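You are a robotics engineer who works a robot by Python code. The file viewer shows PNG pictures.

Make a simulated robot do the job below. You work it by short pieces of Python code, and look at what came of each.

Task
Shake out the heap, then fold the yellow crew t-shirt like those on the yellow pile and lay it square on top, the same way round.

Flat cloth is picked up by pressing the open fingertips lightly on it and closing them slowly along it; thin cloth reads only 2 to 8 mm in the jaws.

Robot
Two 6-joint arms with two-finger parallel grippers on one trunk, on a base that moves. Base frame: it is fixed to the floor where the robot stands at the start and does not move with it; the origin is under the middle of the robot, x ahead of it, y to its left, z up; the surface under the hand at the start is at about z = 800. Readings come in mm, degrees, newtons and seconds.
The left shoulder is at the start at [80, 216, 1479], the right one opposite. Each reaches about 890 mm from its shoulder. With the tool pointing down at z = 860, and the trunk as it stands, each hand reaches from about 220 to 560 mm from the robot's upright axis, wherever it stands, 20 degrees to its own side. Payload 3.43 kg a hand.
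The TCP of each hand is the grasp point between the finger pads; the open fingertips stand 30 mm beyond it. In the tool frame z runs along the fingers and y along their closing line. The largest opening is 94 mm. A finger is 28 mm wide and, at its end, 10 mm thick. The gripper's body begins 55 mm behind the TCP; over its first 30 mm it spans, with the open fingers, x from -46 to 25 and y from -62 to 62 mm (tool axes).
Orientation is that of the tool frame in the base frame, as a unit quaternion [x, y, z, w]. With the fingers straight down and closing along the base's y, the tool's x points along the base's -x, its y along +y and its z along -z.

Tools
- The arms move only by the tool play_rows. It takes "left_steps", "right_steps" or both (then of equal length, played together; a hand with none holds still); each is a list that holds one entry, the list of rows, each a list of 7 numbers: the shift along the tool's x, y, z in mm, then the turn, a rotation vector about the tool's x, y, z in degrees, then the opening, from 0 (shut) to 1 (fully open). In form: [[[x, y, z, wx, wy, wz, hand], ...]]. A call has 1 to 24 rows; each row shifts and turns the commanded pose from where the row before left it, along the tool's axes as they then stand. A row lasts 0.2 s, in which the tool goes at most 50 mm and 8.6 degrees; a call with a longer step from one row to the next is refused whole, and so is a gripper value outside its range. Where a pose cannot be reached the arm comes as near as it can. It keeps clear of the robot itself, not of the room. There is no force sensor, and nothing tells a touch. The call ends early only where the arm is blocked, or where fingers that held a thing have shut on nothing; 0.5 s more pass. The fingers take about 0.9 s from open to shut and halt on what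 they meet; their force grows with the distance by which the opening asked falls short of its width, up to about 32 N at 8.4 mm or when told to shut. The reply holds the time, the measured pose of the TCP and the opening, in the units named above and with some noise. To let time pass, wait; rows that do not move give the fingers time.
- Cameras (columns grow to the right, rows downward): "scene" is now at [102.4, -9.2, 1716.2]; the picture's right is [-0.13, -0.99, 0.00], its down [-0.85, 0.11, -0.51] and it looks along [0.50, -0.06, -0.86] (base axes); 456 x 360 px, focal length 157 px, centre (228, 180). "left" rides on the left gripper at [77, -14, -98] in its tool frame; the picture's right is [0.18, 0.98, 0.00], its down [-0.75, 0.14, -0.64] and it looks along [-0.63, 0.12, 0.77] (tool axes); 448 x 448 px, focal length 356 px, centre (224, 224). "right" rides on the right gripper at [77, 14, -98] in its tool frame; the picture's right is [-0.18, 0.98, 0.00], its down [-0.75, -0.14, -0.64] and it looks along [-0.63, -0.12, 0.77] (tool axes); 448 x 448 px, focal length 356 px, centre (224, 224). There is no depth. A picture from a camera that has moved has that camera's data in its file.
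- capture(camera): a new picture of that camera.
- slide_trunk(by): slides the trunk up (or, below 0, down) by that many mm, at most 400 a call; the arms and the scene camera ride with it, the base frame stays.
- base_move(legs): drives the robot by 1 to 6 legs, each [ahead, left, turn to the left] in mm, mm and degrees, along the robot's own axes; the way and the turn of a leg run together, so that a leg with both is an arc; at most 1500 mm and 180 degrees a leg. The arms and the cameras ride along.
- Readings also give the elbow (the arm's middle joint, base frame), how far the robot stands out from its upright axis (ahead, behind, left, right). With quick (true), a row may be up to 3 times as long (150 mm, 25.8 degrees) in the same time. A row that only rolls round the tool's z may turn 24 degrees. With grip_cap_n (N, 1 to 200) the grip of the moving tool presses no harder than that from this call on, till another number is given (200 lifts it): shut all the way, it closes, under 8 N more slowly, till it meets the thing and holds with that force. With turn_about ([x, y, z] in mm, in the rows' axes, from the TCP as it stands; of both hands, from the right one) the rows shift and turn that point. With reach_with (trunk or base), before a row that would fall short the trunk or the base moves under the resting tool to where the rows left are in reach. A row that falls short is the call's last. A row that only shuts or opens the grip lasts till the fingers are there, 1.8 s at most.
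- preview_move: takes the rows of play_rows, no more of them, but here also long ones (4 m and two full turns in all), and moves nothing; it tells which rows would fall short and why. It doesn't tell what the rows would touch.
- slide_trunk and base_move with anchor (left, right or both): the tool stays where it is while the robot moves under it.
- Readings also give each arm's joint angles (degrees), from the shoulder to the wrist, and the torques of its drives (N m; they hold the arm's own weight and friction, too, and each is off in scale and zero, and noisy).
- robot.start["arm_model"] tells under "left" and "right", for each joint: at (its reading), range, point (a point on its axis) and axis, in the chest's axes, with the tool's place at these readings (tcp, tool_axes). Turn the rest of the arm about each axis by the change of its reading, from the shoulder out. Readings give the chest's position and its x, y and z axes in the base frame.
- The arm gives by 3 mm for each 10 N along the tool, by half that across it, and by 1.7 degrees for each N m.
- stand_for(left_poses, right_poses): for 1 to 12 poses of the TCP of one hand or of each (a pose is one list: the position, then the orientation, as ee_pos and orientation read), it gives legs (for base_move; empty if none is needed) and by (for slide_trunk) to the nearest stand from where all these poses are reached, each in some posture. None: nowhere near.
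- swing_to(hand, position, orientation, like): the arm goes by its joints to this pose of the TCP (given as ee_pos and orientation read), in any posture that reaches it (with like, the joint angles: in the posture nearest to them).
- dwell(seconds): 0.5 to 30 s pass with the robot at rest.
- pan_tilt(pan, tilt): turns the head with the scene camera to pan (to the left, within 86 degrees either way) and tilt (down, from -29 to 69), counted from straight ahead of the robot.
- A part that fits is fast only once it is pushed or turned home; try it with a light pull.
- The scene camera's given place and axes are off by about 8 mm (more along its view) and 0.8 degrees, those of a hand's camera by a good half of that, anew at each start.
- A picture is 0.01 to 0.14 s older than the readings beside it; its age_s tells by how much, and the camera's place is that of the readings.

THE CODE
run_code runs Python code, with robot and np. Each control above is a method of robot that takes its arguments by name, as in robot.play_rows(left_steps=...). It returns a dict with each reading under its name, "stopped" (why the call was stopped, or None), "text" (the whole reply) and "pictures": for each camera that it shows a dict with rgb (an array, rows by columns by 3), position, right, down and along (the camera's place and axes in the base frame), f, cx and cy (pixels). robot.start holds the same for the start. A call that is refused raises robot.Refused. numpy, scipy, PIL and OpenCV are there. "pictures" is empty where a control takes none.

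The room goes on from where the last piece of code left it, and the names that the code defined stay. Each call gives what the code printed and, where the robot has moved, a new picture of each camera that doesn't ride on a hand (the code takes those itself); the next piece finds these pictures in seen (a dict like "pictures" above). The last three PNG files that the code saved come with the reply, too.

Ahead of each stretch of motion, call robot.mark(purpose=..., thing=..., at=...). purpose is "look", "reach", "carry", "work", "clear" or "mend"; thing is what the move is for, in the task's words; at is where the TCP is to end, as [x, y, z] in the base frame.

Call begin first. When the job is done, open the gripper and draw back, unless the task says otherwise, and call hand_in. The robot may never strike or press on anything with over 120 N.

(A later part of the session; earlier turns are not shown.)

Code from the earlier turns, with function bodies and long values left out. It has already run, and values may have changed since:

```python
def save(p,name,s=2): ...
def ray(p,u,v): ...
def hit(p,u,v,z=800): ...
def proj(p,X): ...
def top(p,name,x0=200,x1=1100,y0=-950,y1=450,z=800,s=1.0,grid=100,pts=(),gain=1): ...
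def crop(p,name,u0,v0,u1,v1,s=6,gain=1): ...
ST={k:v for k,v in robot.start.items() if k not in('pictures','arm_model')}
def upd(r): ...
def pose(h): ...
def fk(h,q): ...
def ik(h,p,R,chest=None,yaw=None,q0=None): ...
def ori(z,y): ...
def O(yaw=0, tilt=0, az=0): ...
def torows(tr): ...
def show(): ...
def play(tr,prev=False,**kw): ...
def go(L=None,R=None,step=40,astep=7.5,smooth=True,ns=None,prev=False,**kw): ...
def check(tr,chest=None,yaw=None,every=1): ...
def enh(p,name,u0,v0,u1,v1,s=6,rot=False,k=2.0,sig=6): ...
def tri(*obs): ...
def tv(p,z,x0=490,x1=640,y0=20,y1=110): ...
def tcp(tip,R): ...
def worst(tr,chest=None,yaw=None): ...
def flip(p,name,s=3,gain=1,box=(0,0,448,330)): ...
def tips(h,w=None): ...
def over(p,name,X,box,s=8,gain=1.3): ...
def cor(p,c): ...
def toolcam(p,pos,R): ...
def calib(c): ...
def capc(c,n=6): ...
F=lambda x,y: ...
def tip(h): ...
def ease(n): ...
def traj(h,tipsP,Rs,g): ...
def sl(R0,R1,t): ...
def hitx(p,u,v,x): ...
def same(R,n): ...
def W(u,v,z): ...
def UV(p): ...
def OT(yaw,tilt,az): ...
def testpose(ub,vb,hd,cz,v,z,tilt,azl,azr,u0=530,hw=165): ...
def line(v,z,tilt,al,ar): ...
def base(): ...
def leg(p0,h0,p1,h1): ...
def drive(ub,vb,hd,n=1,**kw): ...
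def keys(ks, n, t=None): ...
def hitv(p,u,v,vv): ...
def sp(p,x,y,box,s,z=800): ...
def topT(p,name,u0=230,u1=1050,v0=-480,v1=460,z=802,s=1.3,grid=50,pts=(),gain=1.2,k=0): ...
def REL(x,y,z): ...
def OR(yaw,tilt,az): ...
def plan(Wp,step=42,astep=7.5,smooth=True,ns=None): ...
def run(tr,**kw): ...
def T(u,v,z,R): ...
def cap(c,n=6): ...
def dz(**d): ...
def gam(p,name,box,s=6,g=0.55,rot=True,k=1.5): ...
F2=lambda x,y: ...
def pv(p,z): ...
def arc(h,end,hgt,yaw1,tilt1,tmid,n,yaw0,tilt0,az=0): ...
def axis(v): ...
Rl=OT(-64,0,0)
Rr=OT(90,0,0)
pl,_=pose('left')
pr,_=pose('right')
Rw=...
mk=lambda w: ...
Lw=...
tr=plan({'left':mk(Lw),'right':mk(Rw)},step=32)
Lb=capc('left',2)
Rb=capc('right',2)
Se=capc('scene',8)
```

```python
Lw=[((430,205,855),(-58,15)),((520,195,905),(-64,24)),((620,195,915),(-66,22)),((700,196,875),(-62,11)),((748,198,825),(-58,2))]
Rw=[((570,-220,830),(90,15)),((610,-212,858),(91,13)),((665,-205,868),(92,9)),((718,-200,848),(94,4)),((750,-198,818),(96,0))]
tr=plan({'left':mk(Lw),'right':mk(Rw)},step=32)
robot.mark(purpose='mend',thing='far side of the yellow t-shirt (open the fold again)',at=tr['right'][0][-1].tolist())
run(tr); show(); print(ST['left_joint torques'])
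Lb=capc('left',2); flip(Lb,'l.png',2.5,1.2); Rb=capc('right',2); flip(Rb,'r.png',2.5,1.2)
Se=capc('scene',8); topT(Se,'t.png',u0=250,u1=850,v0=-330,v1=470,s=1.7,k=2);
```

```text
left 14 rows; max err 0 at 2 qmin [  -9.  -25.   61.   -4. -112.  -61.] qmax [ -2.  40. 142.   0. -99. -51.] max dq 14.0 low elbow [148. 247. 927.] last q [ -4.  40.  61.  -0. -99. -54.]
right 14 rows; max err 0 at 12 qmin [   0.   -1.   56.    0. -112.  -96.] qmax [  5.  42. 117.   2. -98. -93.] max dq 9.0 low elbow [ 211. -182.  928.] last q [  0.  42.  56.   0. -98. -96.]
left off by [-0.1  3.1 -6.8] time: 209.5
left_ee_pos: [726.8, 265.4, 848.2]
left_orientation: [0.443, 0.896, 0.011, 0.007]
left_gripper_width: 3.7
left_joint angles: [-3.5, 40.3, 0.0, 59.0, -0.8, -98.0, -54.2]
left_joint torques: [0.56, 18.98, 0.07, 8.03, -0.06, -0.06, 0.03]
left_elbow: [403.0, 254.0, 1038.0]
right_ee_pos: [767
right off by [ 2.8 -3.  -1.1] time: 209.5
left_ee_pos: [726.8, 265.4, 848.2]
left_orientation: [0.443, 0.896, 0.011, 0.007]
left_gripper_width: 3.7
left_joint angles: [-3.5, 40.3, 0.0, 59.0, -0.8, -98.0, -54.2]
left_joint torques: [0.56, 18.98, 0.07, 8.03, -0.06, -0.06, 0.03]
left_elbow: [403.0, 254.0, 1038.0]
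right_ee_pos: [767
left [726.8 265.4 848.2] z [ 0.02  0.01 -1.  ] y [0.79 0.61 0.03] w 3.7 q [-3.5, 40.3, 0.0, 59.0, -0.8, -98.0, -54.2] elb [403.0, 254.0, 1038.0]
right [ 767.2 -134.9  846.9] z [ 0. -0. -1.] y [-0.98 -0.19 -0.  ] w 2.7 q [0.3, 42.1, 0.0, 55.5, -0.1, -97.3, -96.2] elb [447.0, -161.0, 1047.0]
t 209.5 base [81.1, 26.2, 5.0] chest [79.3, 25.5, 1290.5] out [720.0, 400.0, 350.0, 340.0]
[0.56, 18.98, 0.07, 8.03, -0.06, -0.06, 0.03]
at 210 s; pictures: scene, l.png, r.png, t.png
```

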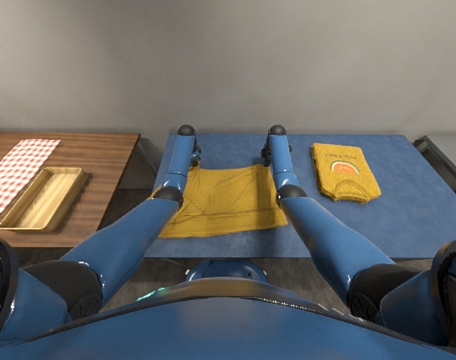

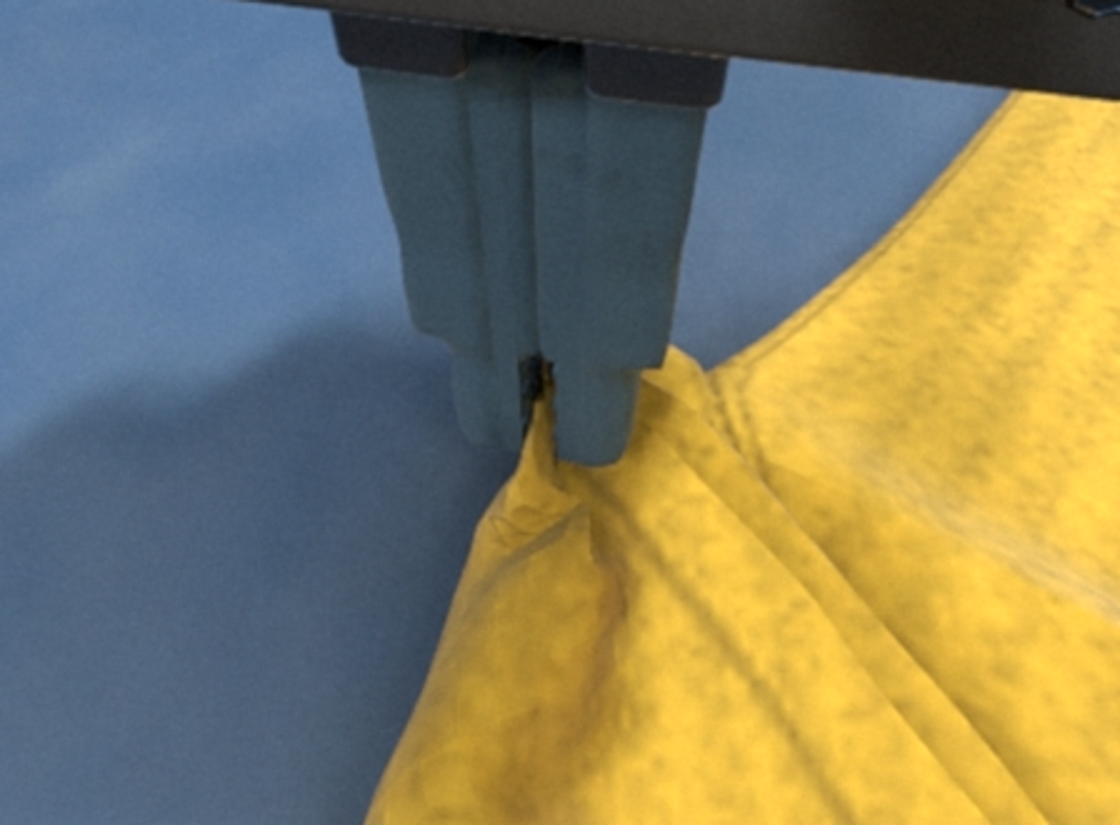

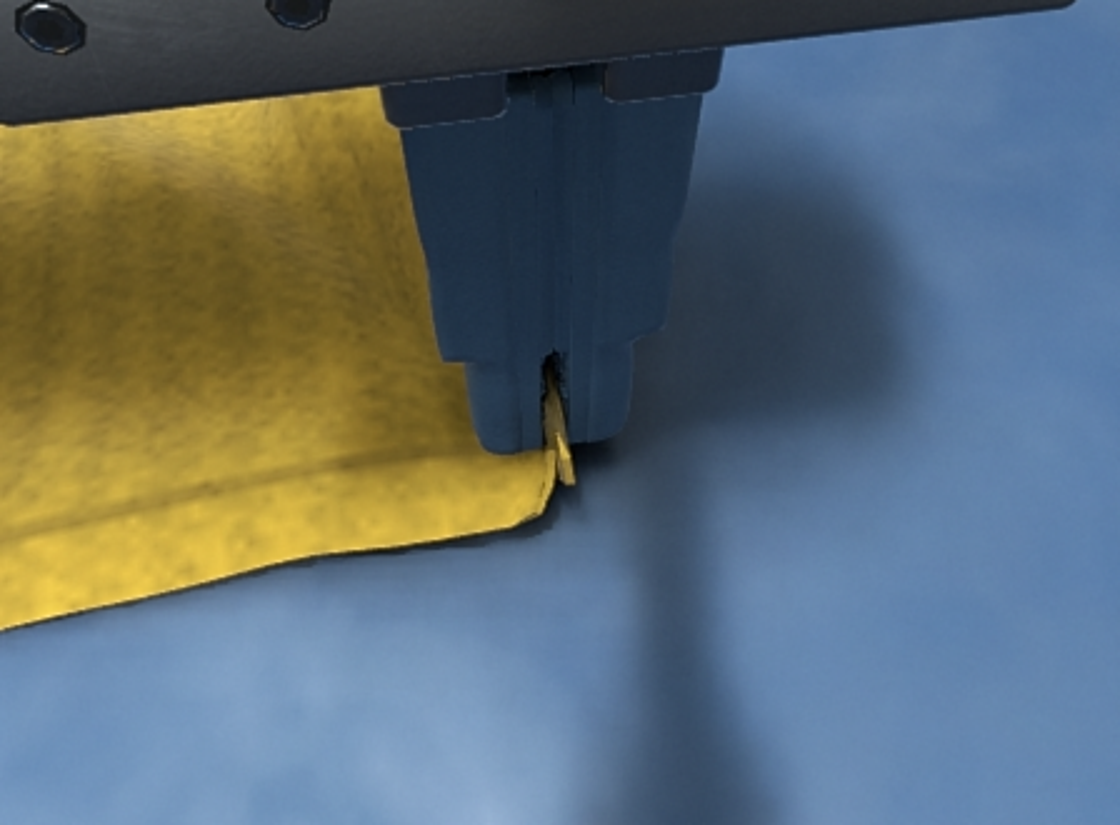

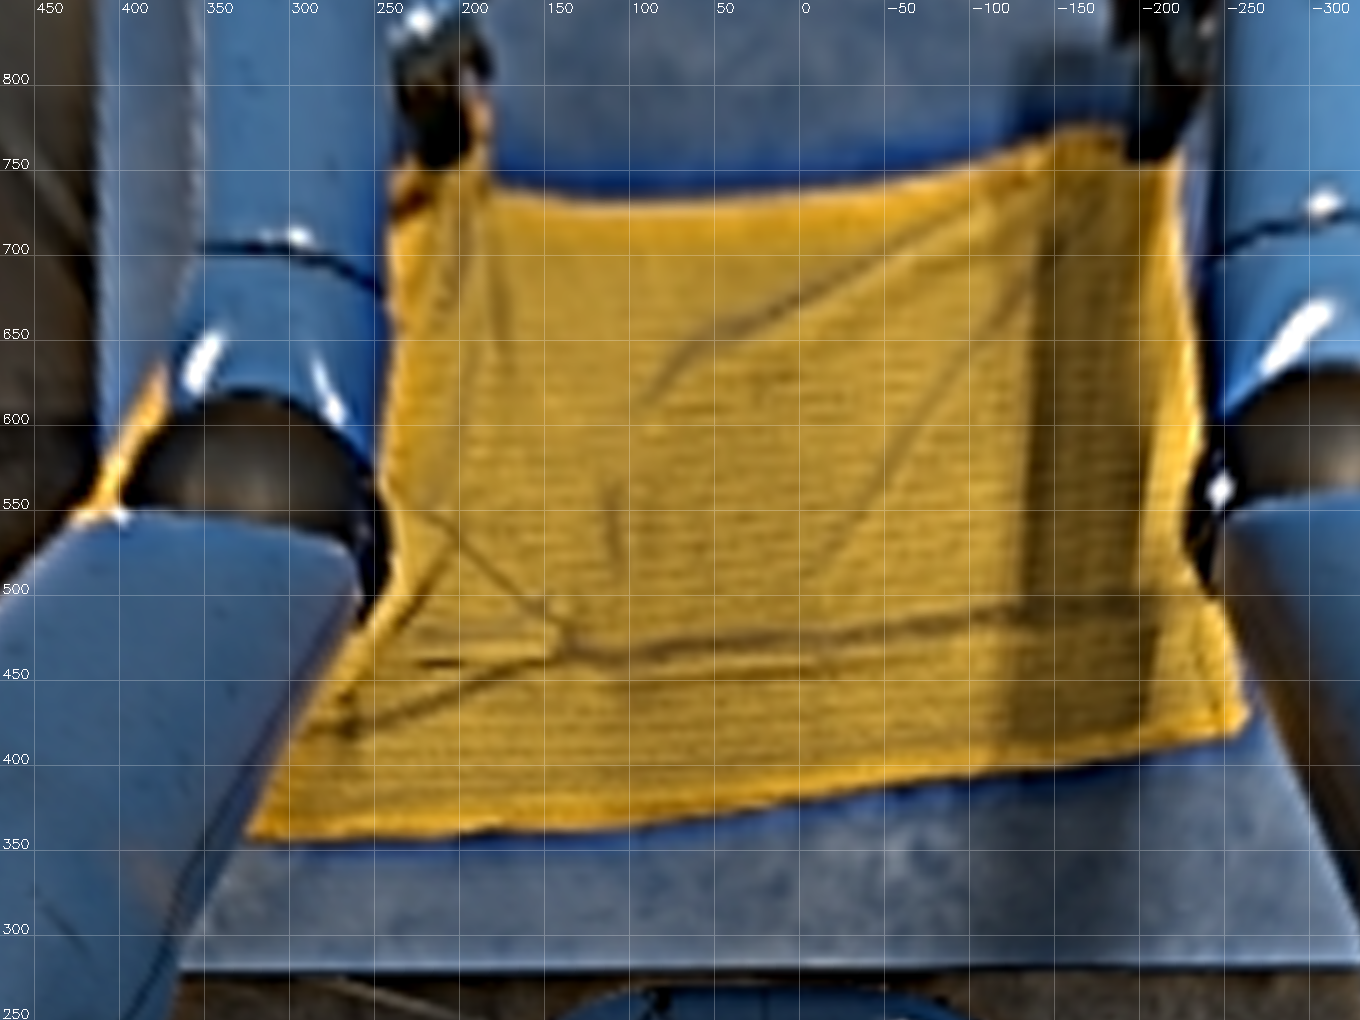

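```python
Lw=[((735,200,850),(-62,6)),((695,198,885),(-72,13)),((635,195,897),(-88,18)),((575,192,878),(-102,18)),((535,191,845),(-112,16)),((520,190,820),(-116,14))]
Rw=[((746,-202,832),(96,2)),((724,-205,852),(96,5)),((688,-209,860),(97,8)),((652,-212,850),(97,11)),((631,-214,830),(97,13)),((623,-215,813),(97,14))]
tr=plan({'left':mk(Lw),'right':mk(Rw)},step=28)
robot.mark(purpose='work',thing='far side of the yellow t-shirt (fold it in)',at=tr['right'][0][-1].tolist())
run(tr); show(); print(ST['left_joint torques'])
Lb=capc('left',2); flip(Lb,'l.png',2.5,1.2); Rb=capc('right',2); flip(Rb,'r.png',2.5,1.2)
Se=capc('scene',8); topT(Se,'t.png',u0=250,u1=780,v0=-330,v1=470,s=1.7,k=2);
```

```text
left 11 rows; max err 0 at 5 qmin [  -8.   -4.   59.   -2. -111. -108.] qmax [ -3.  40. 125.  -1. -98. -54.] max dq 12.0 low elbow [150. 247. 927.] last q [  -8.   -4.  123.   -2. -105. -108.]
right 11 rows; max err 0 at 1 qmin [   0.   10.   55.   -0. -109.  -99.] qmax [  3.  42. 104.   1. -97. -96.] max dq 7.0 low elbow [ 279. -178.  941.] last q [   3.   10.  104.    1. -101.  -99.]
left [493.6 234.4 850.2] z [ 0.24  0.01 -0.97] y [ 0.91 -0.36  0.22] w 3.7 q [-7.9, -4.4, 0.0, 123.6, -1.5, -105.4, -108.6] elb [149.0, 247.0, 927.0]
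right [ 632.1 -160.4  843.9] z [ 0.24  0.02 -0.97] y [-0.95 -0.21 -0.24] w 2.7 q [2.3, 10.5, 0.0, 104.7, 0.2, -101.3, -99.2] elb [280.0, -178.0, 941.0]
t 213.0 base [81.1, 26.2, 5.0] chest [79.4, 25.4, 1290.5] out [570.0, 400.0, 350.0, 340.0]
[0.03, 6.85, 0.06, 6.84, -0.06, 0.13, 0.03]
at 213 s; pictures: scene, l.png, r.png, t.png
```

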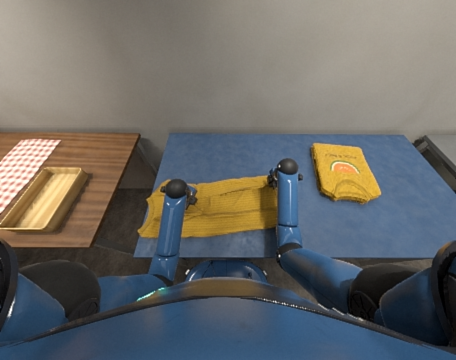

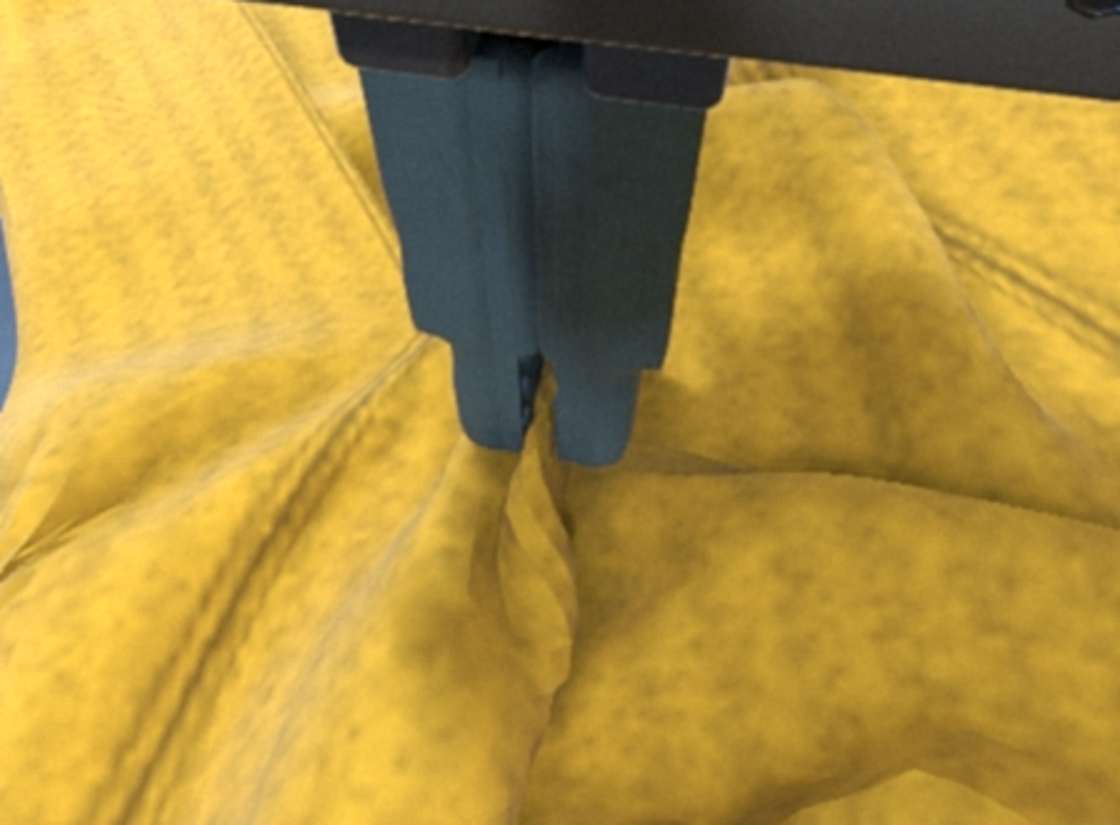

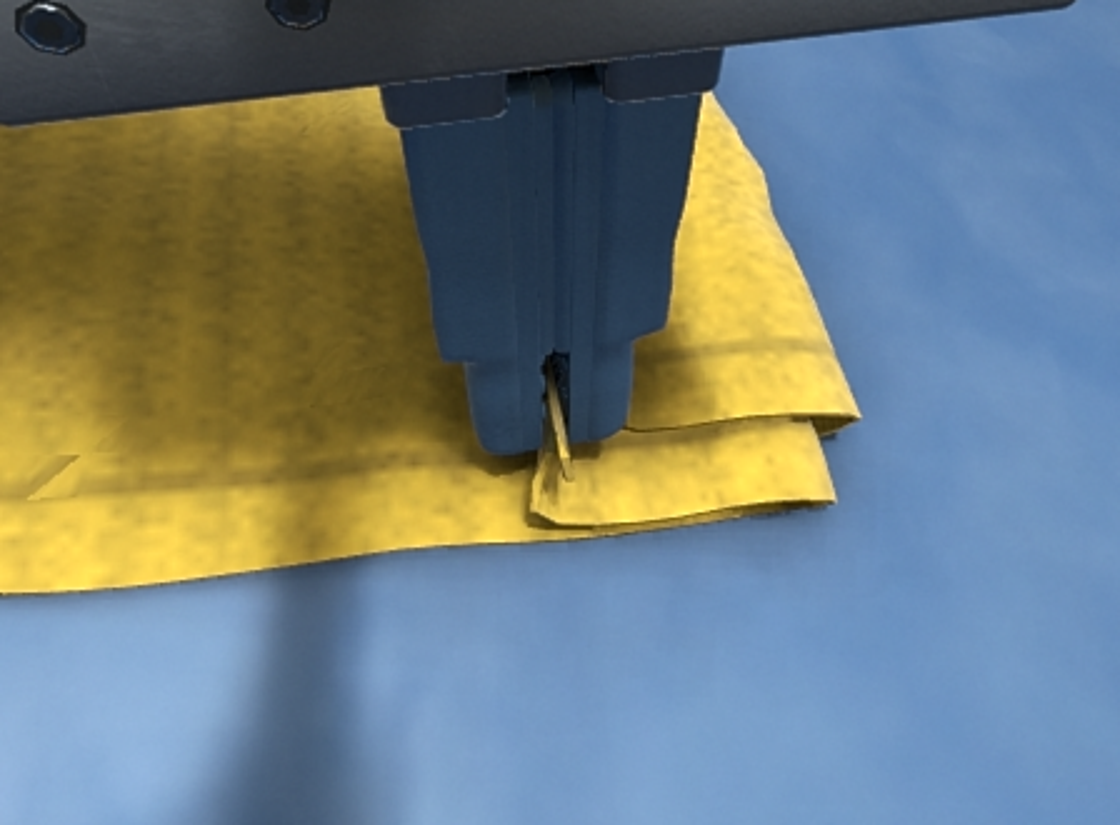

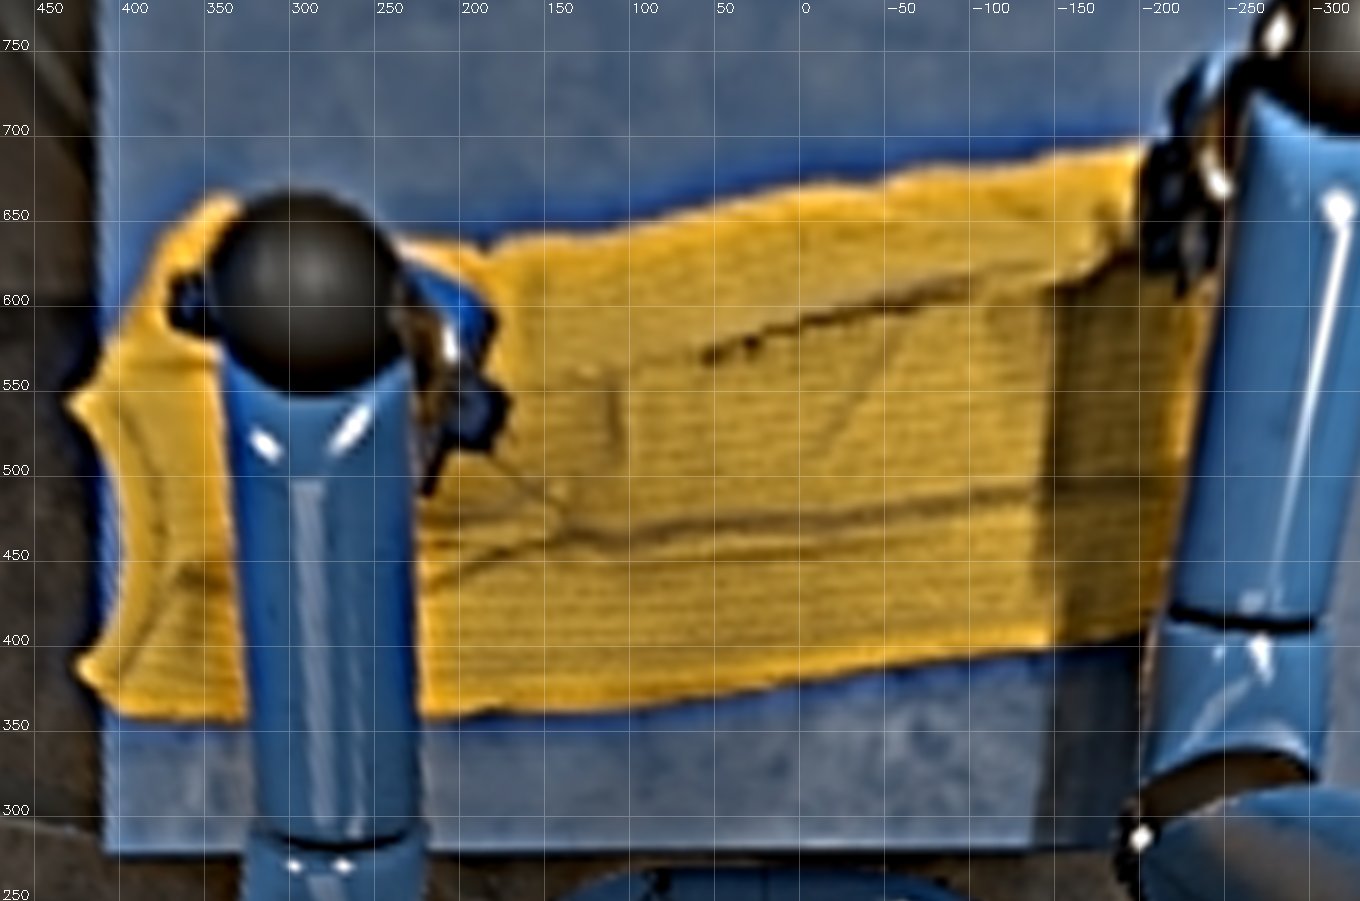

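```python
Rl=pose('left')[1]; Rr=pose('right')[1]
go(L=[(T(512,188,818,Rl),Rl,0)],R=[(T(610,-217,811,Rr),Rr,0)],step=8)
robot.mark(purpose='clear',thing='far side of the yellow t-shirt',at=T(590,-330,910,OT(90,22,0)).tolist())
go(L=[(None,None,.2)],R=[(None,None,.2)])
Rl2=OT(-90,22,0); Rr2=OT(90,22,0)
run(plan({'left':[(T(510,190,855,Rl),Rl,.25),(T(560,400,905,Rl2),Rl2,.6)],'right':[(T(608,-220,850,Rr),Rr,.25),(T(590,-310,905,Rr2),Rr2,.5)]},step=[25,42])); show()
Lb=capc('left',6); flip(Lb,'l.png',2.5,1.1); topT(Lb,'l2.png',330,700,120,450,z=812,s=3,gain=1.1,k=1.8)
Se=capc('scene',8); topT(Se,'t.png',u0=250,u1=780,v0=-330,v1=470,z=808,s=1.7,k=2);
```

```text
left 8 rows; max err 0 at 6 qmin [  -9.   -6.  123.   -2. -114. -112.] qmax [  28.    9.  133.   11. -105. -105.] max dq 7.0 low elbow [142. 247. 926.] last q [  28.    9.  123.   11. -112. -112.]
right 8 rows; max err 0 at 3 qmin [   3.    8.  107.    0. -111. -105.] qmax [  18.   10.  122.    7. -101. -100.] max dq 4.0 low elbow [ 267. -179.  938.] last q [  18.   10.  122.    7. -110. -105.]
left [510.8 446.8 932.1] z [ 0.38  0.03 -0.93] y [0.92 0.09 0.38] w 55.9 q [28.5, 8.6, 0.0, 123.3, 11.4, -111.9, -112.1] elb [216.0, 297.0, 938.0]
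right [ 603.2 -258.9  932.3] z [ 0.37  0.03 -0.93] y [-0.92 -0.07 -0.37] w 47.8 q [18.3, 9.7, 0.0, 122.0, 7.2, -110.6, -104.1] elb [272.0, -205.0, 940.0]
t 217.8 base [81.0, 26.2, 5.0] chest [79.2, 25.1, 1290.5] out [540.0, 400.0, 490.0, 430.0]
at 218 s; pictures: scene, l.png, l2.png, t.png
```

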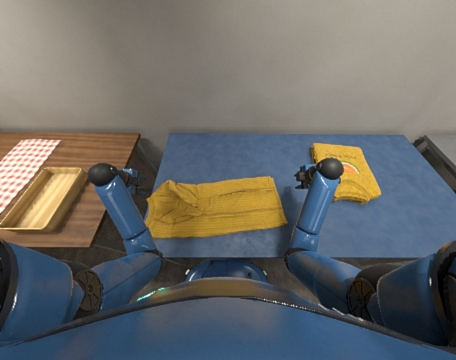

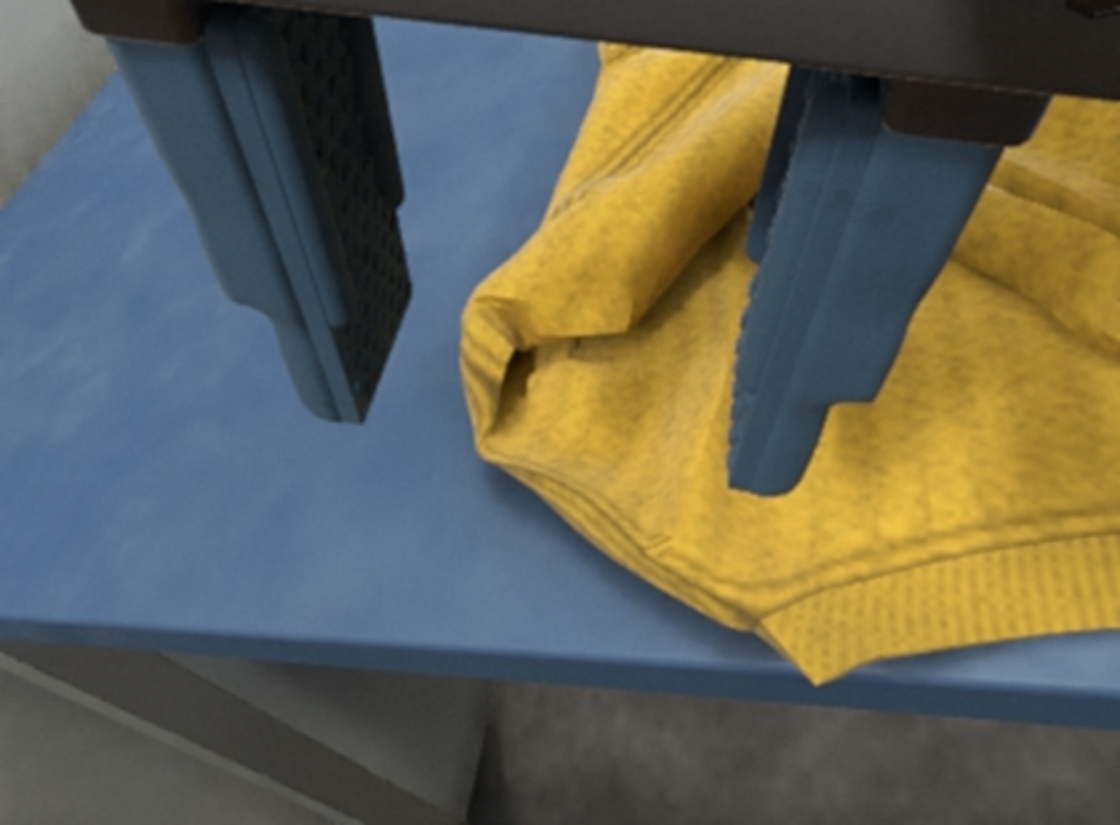

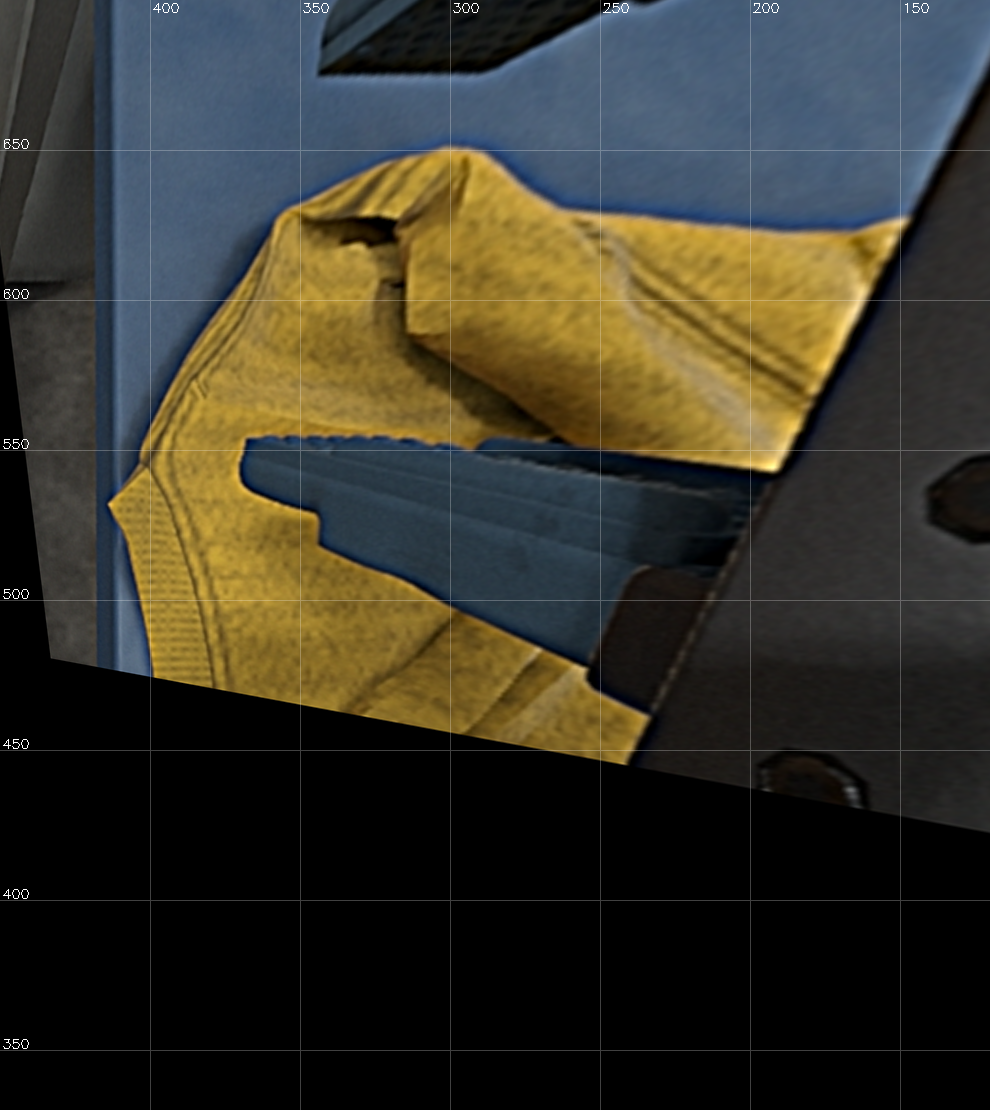

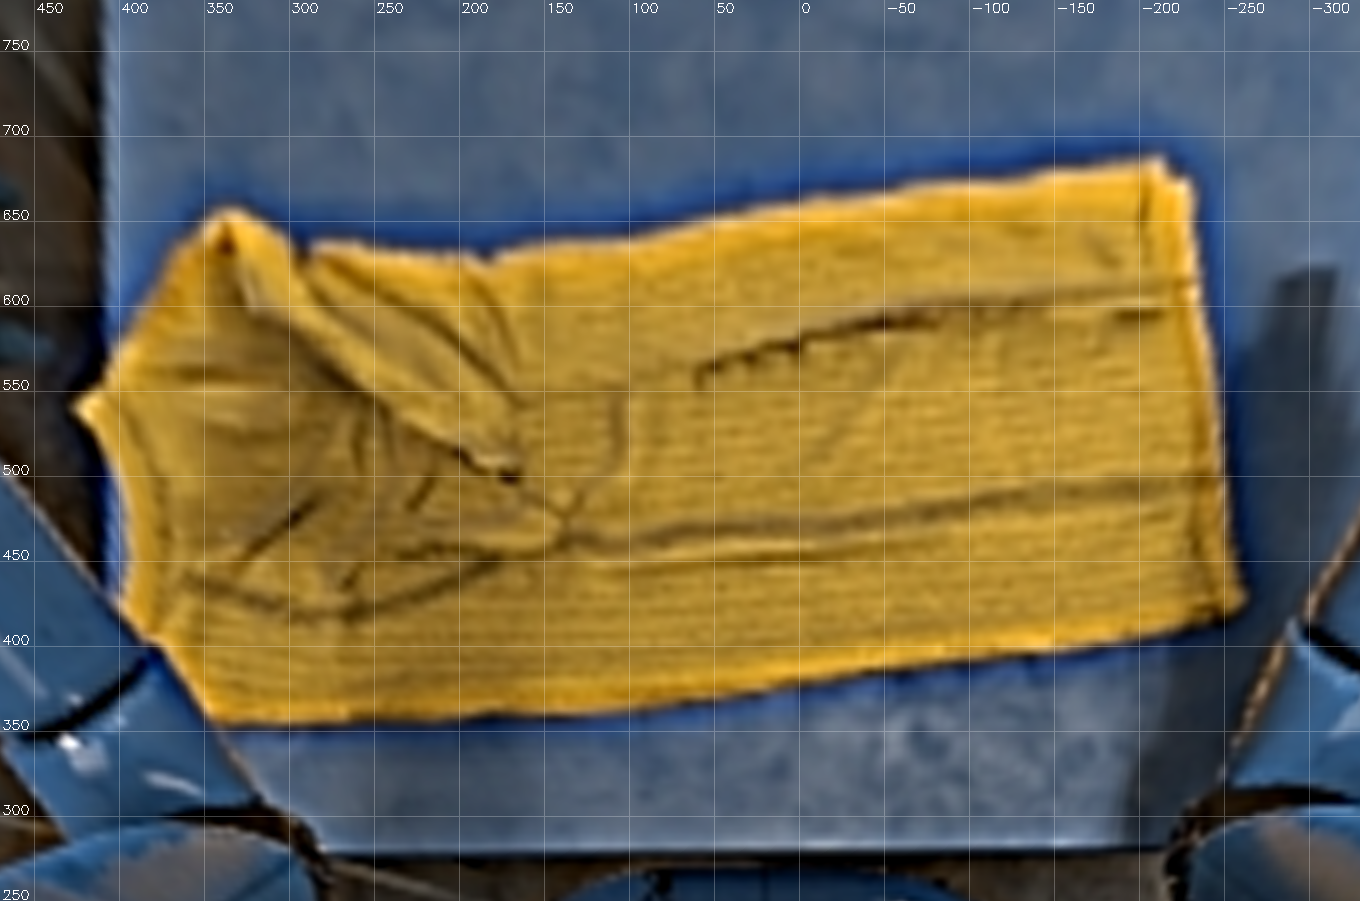

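```python
def tS(pc,uv,u,v,z=808): 
    X,e=tri((pc,*F2(*uv)),(Se,*proj(Se,W(u,v,z)))); return UV(X).round(0),e
print('apex',tS(Lb,(478,300),655,335))
print('sleeve corner',tS(Lb,(628,332),600,322))
print('shoulder kink',tS(Lb,(482,457),635,365))
gam(Lb,'l.png',(170,110,290,250),8,g=0.9,k=2)
enh(Se,'s.png',140,172,210,225,14,k=2,sig=3)
```

```text
apex (array([630., 320., 840.]), [3.5, 3.5])
sleeve corner (array([590., 317., 818.]), [3.7, 3.7])
shoulder kink (array([627., 360., 817.]), [2.1, 2.1])
at 218 s; pictures: l.png, s.png
```

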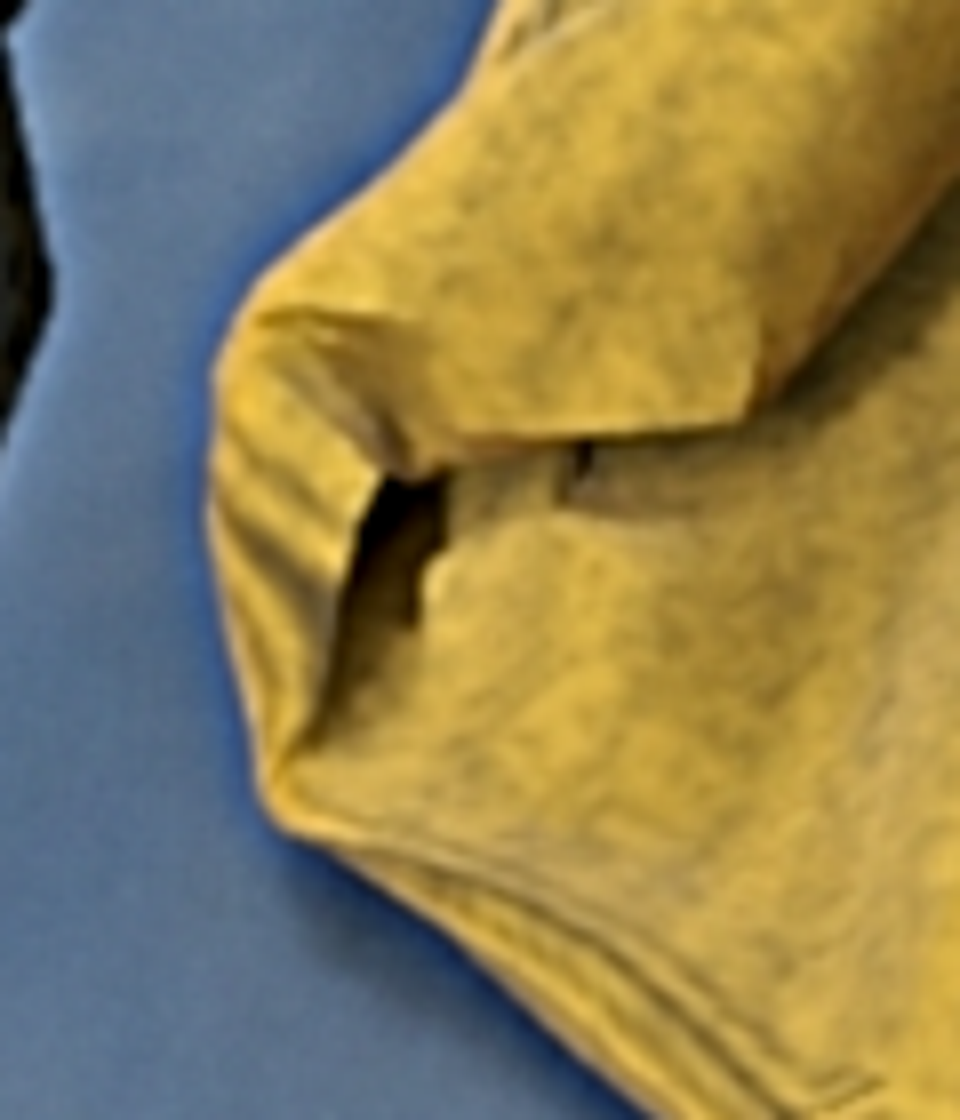

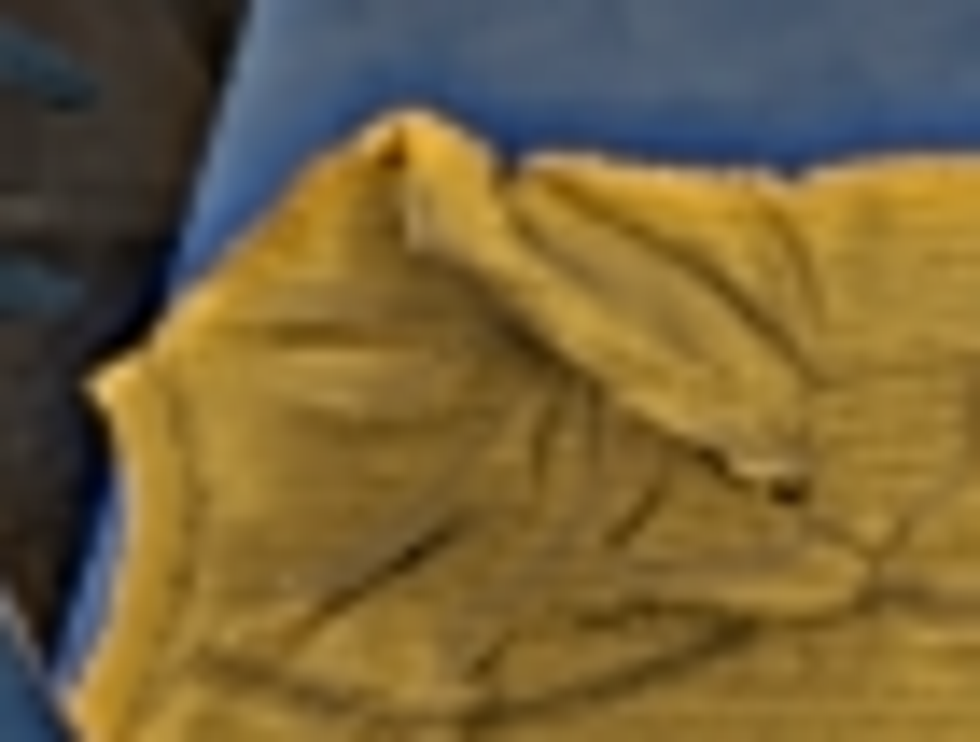

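```python
Rl=OT(-88,4,0)
robot.mark(purpose='reach',thing='far shoulder of the yellow t-shirt',at=T(627,333,818,Rl).tolist())
run(plan({'left':[(T(622,342,862,OT(-88,8,0)),OT(-88,8,0),.42),(T(627,333,818,Rl),Rl,.4)]},step=[35,16])); print(UV(tip('left')))
Lb=capc('left',2); flip(Lb,'l.png',2.5,1.2)
```

```text
left 6 rows; max err 0 at 0 qmin [  12.    9.   94.    1. -114. -112.] qmax [  28.   19.  123.   11. -109. -100.] max dq 9.0 low elbow [216. 297. 938.] last q [  12.   19.   94.    1. -109. -100.]
[627.02883839 332.80111281 817.66396185]
at 220 s; pictures: scene, l.png
```

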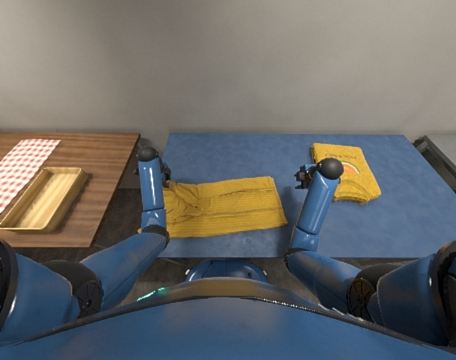

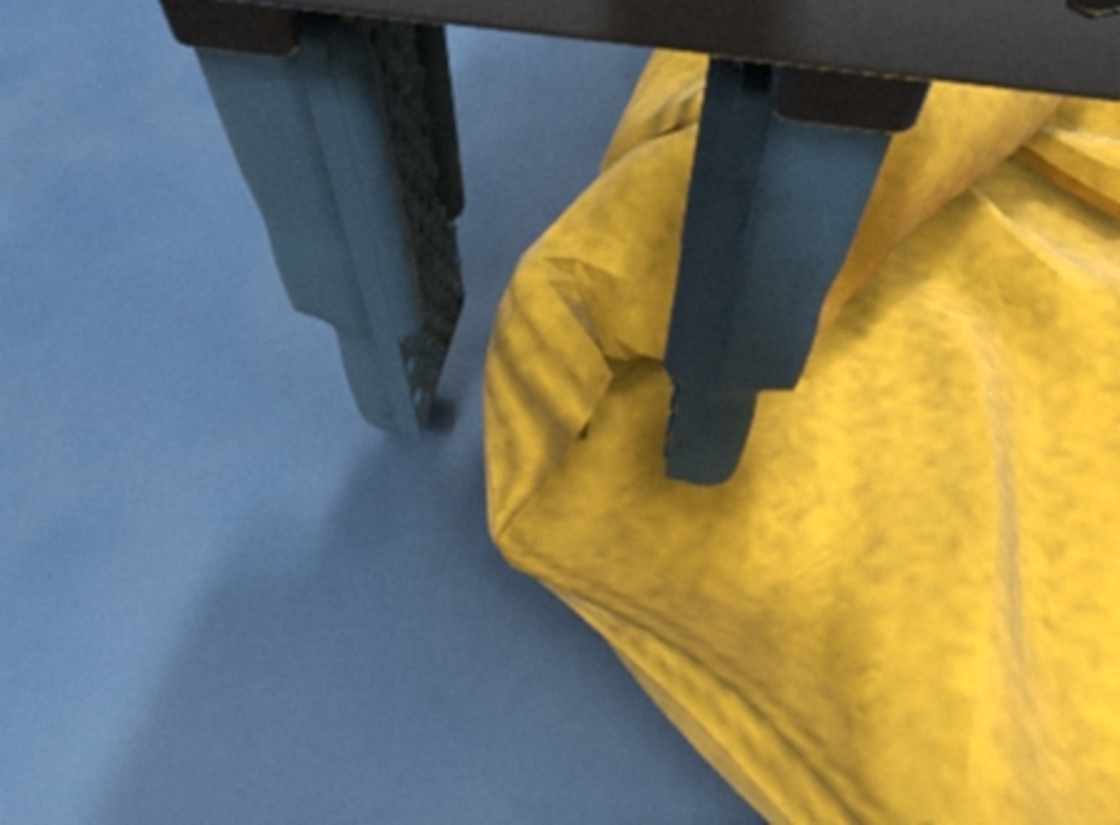

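```python
robot.mark(purpose='work',thing='far shoulder of the yellow t-shirt (fold it in)',at=T(578,350,816,OT(-90,18,0)).tolist())
go(L=[(T(628,333,812,Rl),Rl,None),(None,None,0.0),(None,None,0.0)],ns=[1,4,1]); print(ST['left_gripper_width'],UV(tip('left')))
if ST['left_gripper_width']>1.5:
    run(plan({'left':mk([((626,340,835),(-88,9)),((600,348,838),(-90,15)),((580,350,817),(-92,18))])},step=16)); show()
Lb=capc('left',2); flip(Lb,'l.png',2.5,1.2); Se=capc('scene',8); topT(Se,'t.png',u0=250,u1=780,v0=-330,v1=470,z=808,s=1.7,k=2);
```

```text
4.1 [628.69366378 332.63167126 812.48157838]
left 6 rows; max err 0 at 2 qmin [  13.    4.   93.    1. -109. -109.] qmax [  19.   19.  112.    6.  -99. -100.] max dq 5.0 low elbow [199. 273. 932.] last q [  19.    4.  112.    6.  -99. -109.]
left [536.9 398.3 845.3] z [ 0.31  0.04 -0.95] y [0.95 0.05 0.31] w 3.9 q [18.3, 4.1, 0.0, 112.5, 5.0, -99.2, -108.6] elb [198.1, 272.0, 932.0]
right [ 603.4 -258.6  932.2] z [ 0.37  0.03 -0.93] y [-0.92 -0.08 -0.37] w 47.8 q [18.3, 9.6, 0.0, 121.9, 7.2, -110.6, -104.2] elb [272.0, -205.0, 940.0]
t 223.8 base [81.1, 26.2, 5.0] chest [79.5, 25.4, 1290.5] out [540.0, 400.0, 440.0, 430.0]
at 224 s; pictures: scene, l.png, t.png
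```

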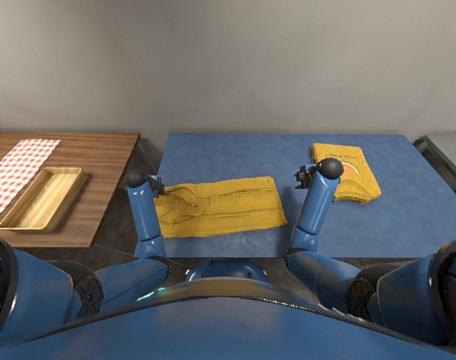

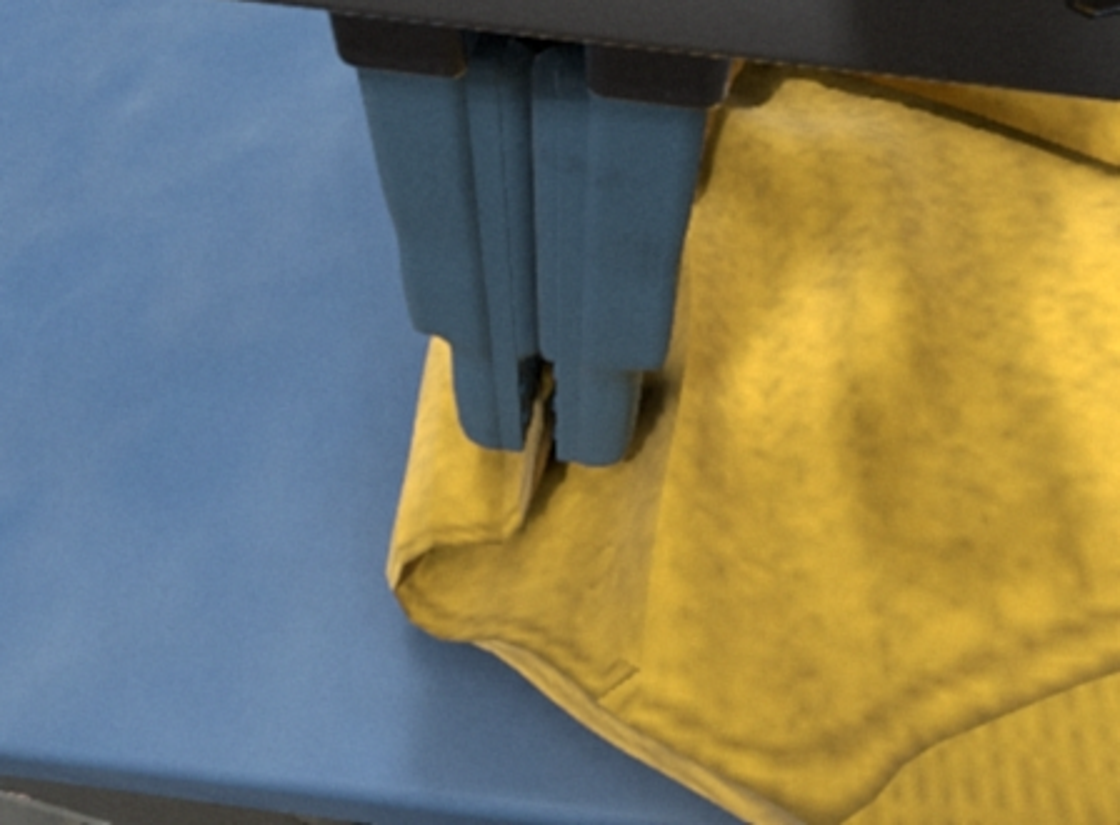

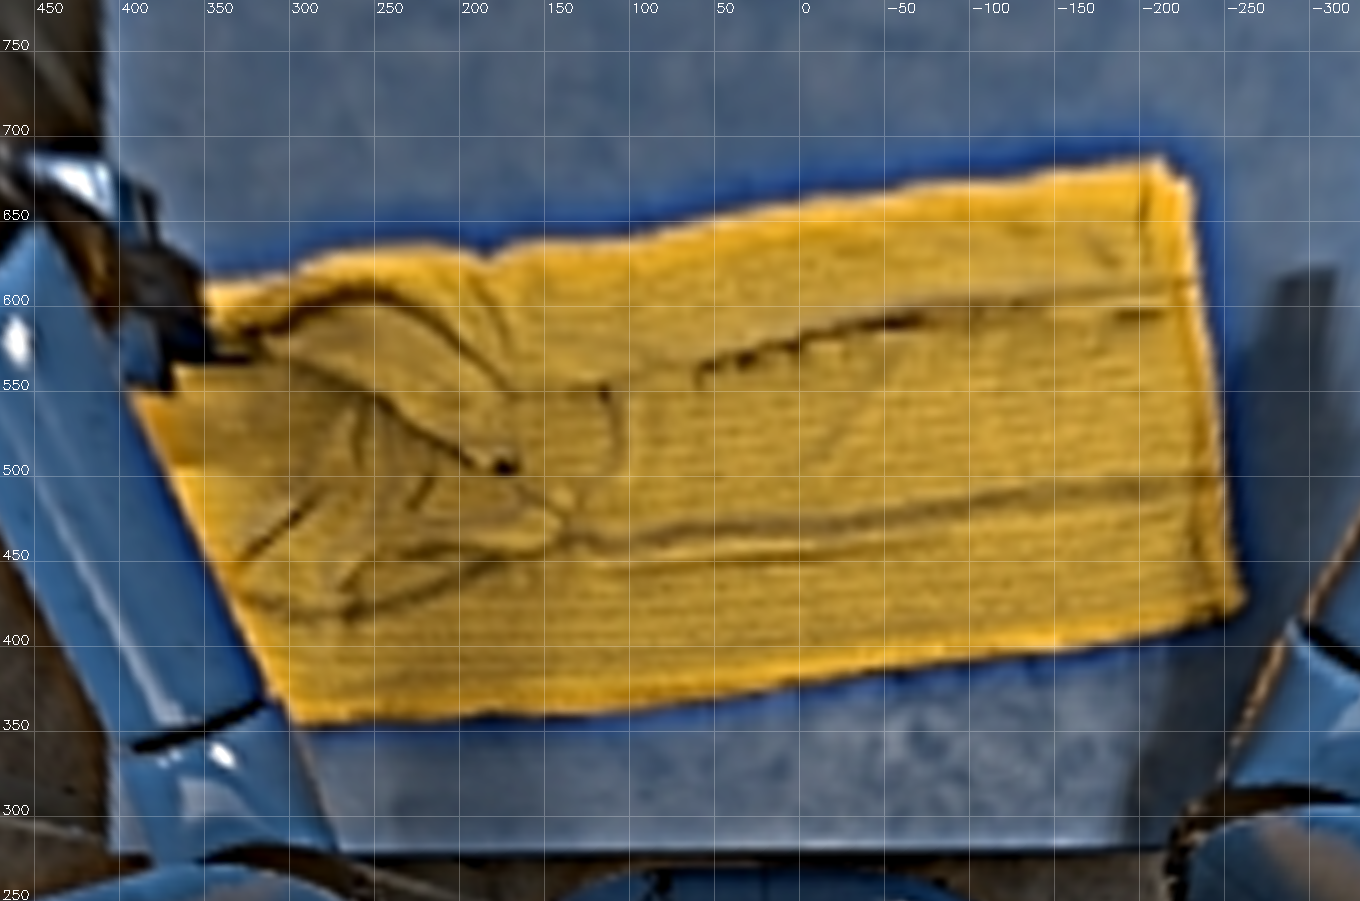

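```python
run(plan({'left':mk([((612,352,840),(-92,12)),((618,354,858),(-92,12)),((588,354,850),(-92,16)),((563,353,818),(-92,20))])},step=18)); show()
Lb=capc('left',2); flip(Lb,'l.png',2.5,1.2); Se=capc('scene',8); topT(Se,'t.png',u0=250,u1=780,v0=-330,v1=470,z=808,s=1.7,k=2);
```

```text
left 8 rows; max err 0 at 0 qmin [  16.    1.  105.    4. -109. -110.] qmax [  20.   15.  116.    7.  -98. -107.] max dq 4.0 low elbow [179. 265. 929.] last q [  20.    1.  116.    7.  -98. -110.]
left [519.8 399.7 846.4] z [ 0.34  0.02 -0.94] y [0.94 0.05 0.34] w 3.9 q [20.5, 0.9, 0.0, 115.9, 7.3, -98.0, -110.3] elb [179.0, 266.0, 929.0]
right [ 603.1 -258.6  932.4] z [ 0.37  0.03 -0.93] y [-0.92 -0.08 -0.37] w 47.8 q [18.3, 9.6, 0.0, 121.9, 7.2, -110.6, -104.2] elb [272.0, -205.0, 940.0]
t 225.8 base [81.1, 26.2, 5.0] chest [79.1, 25.4, 1290.5] out [540.0, 400.0, 440.0, 430.0]
at 226 s; pictures: scene, l.png, t.png
```

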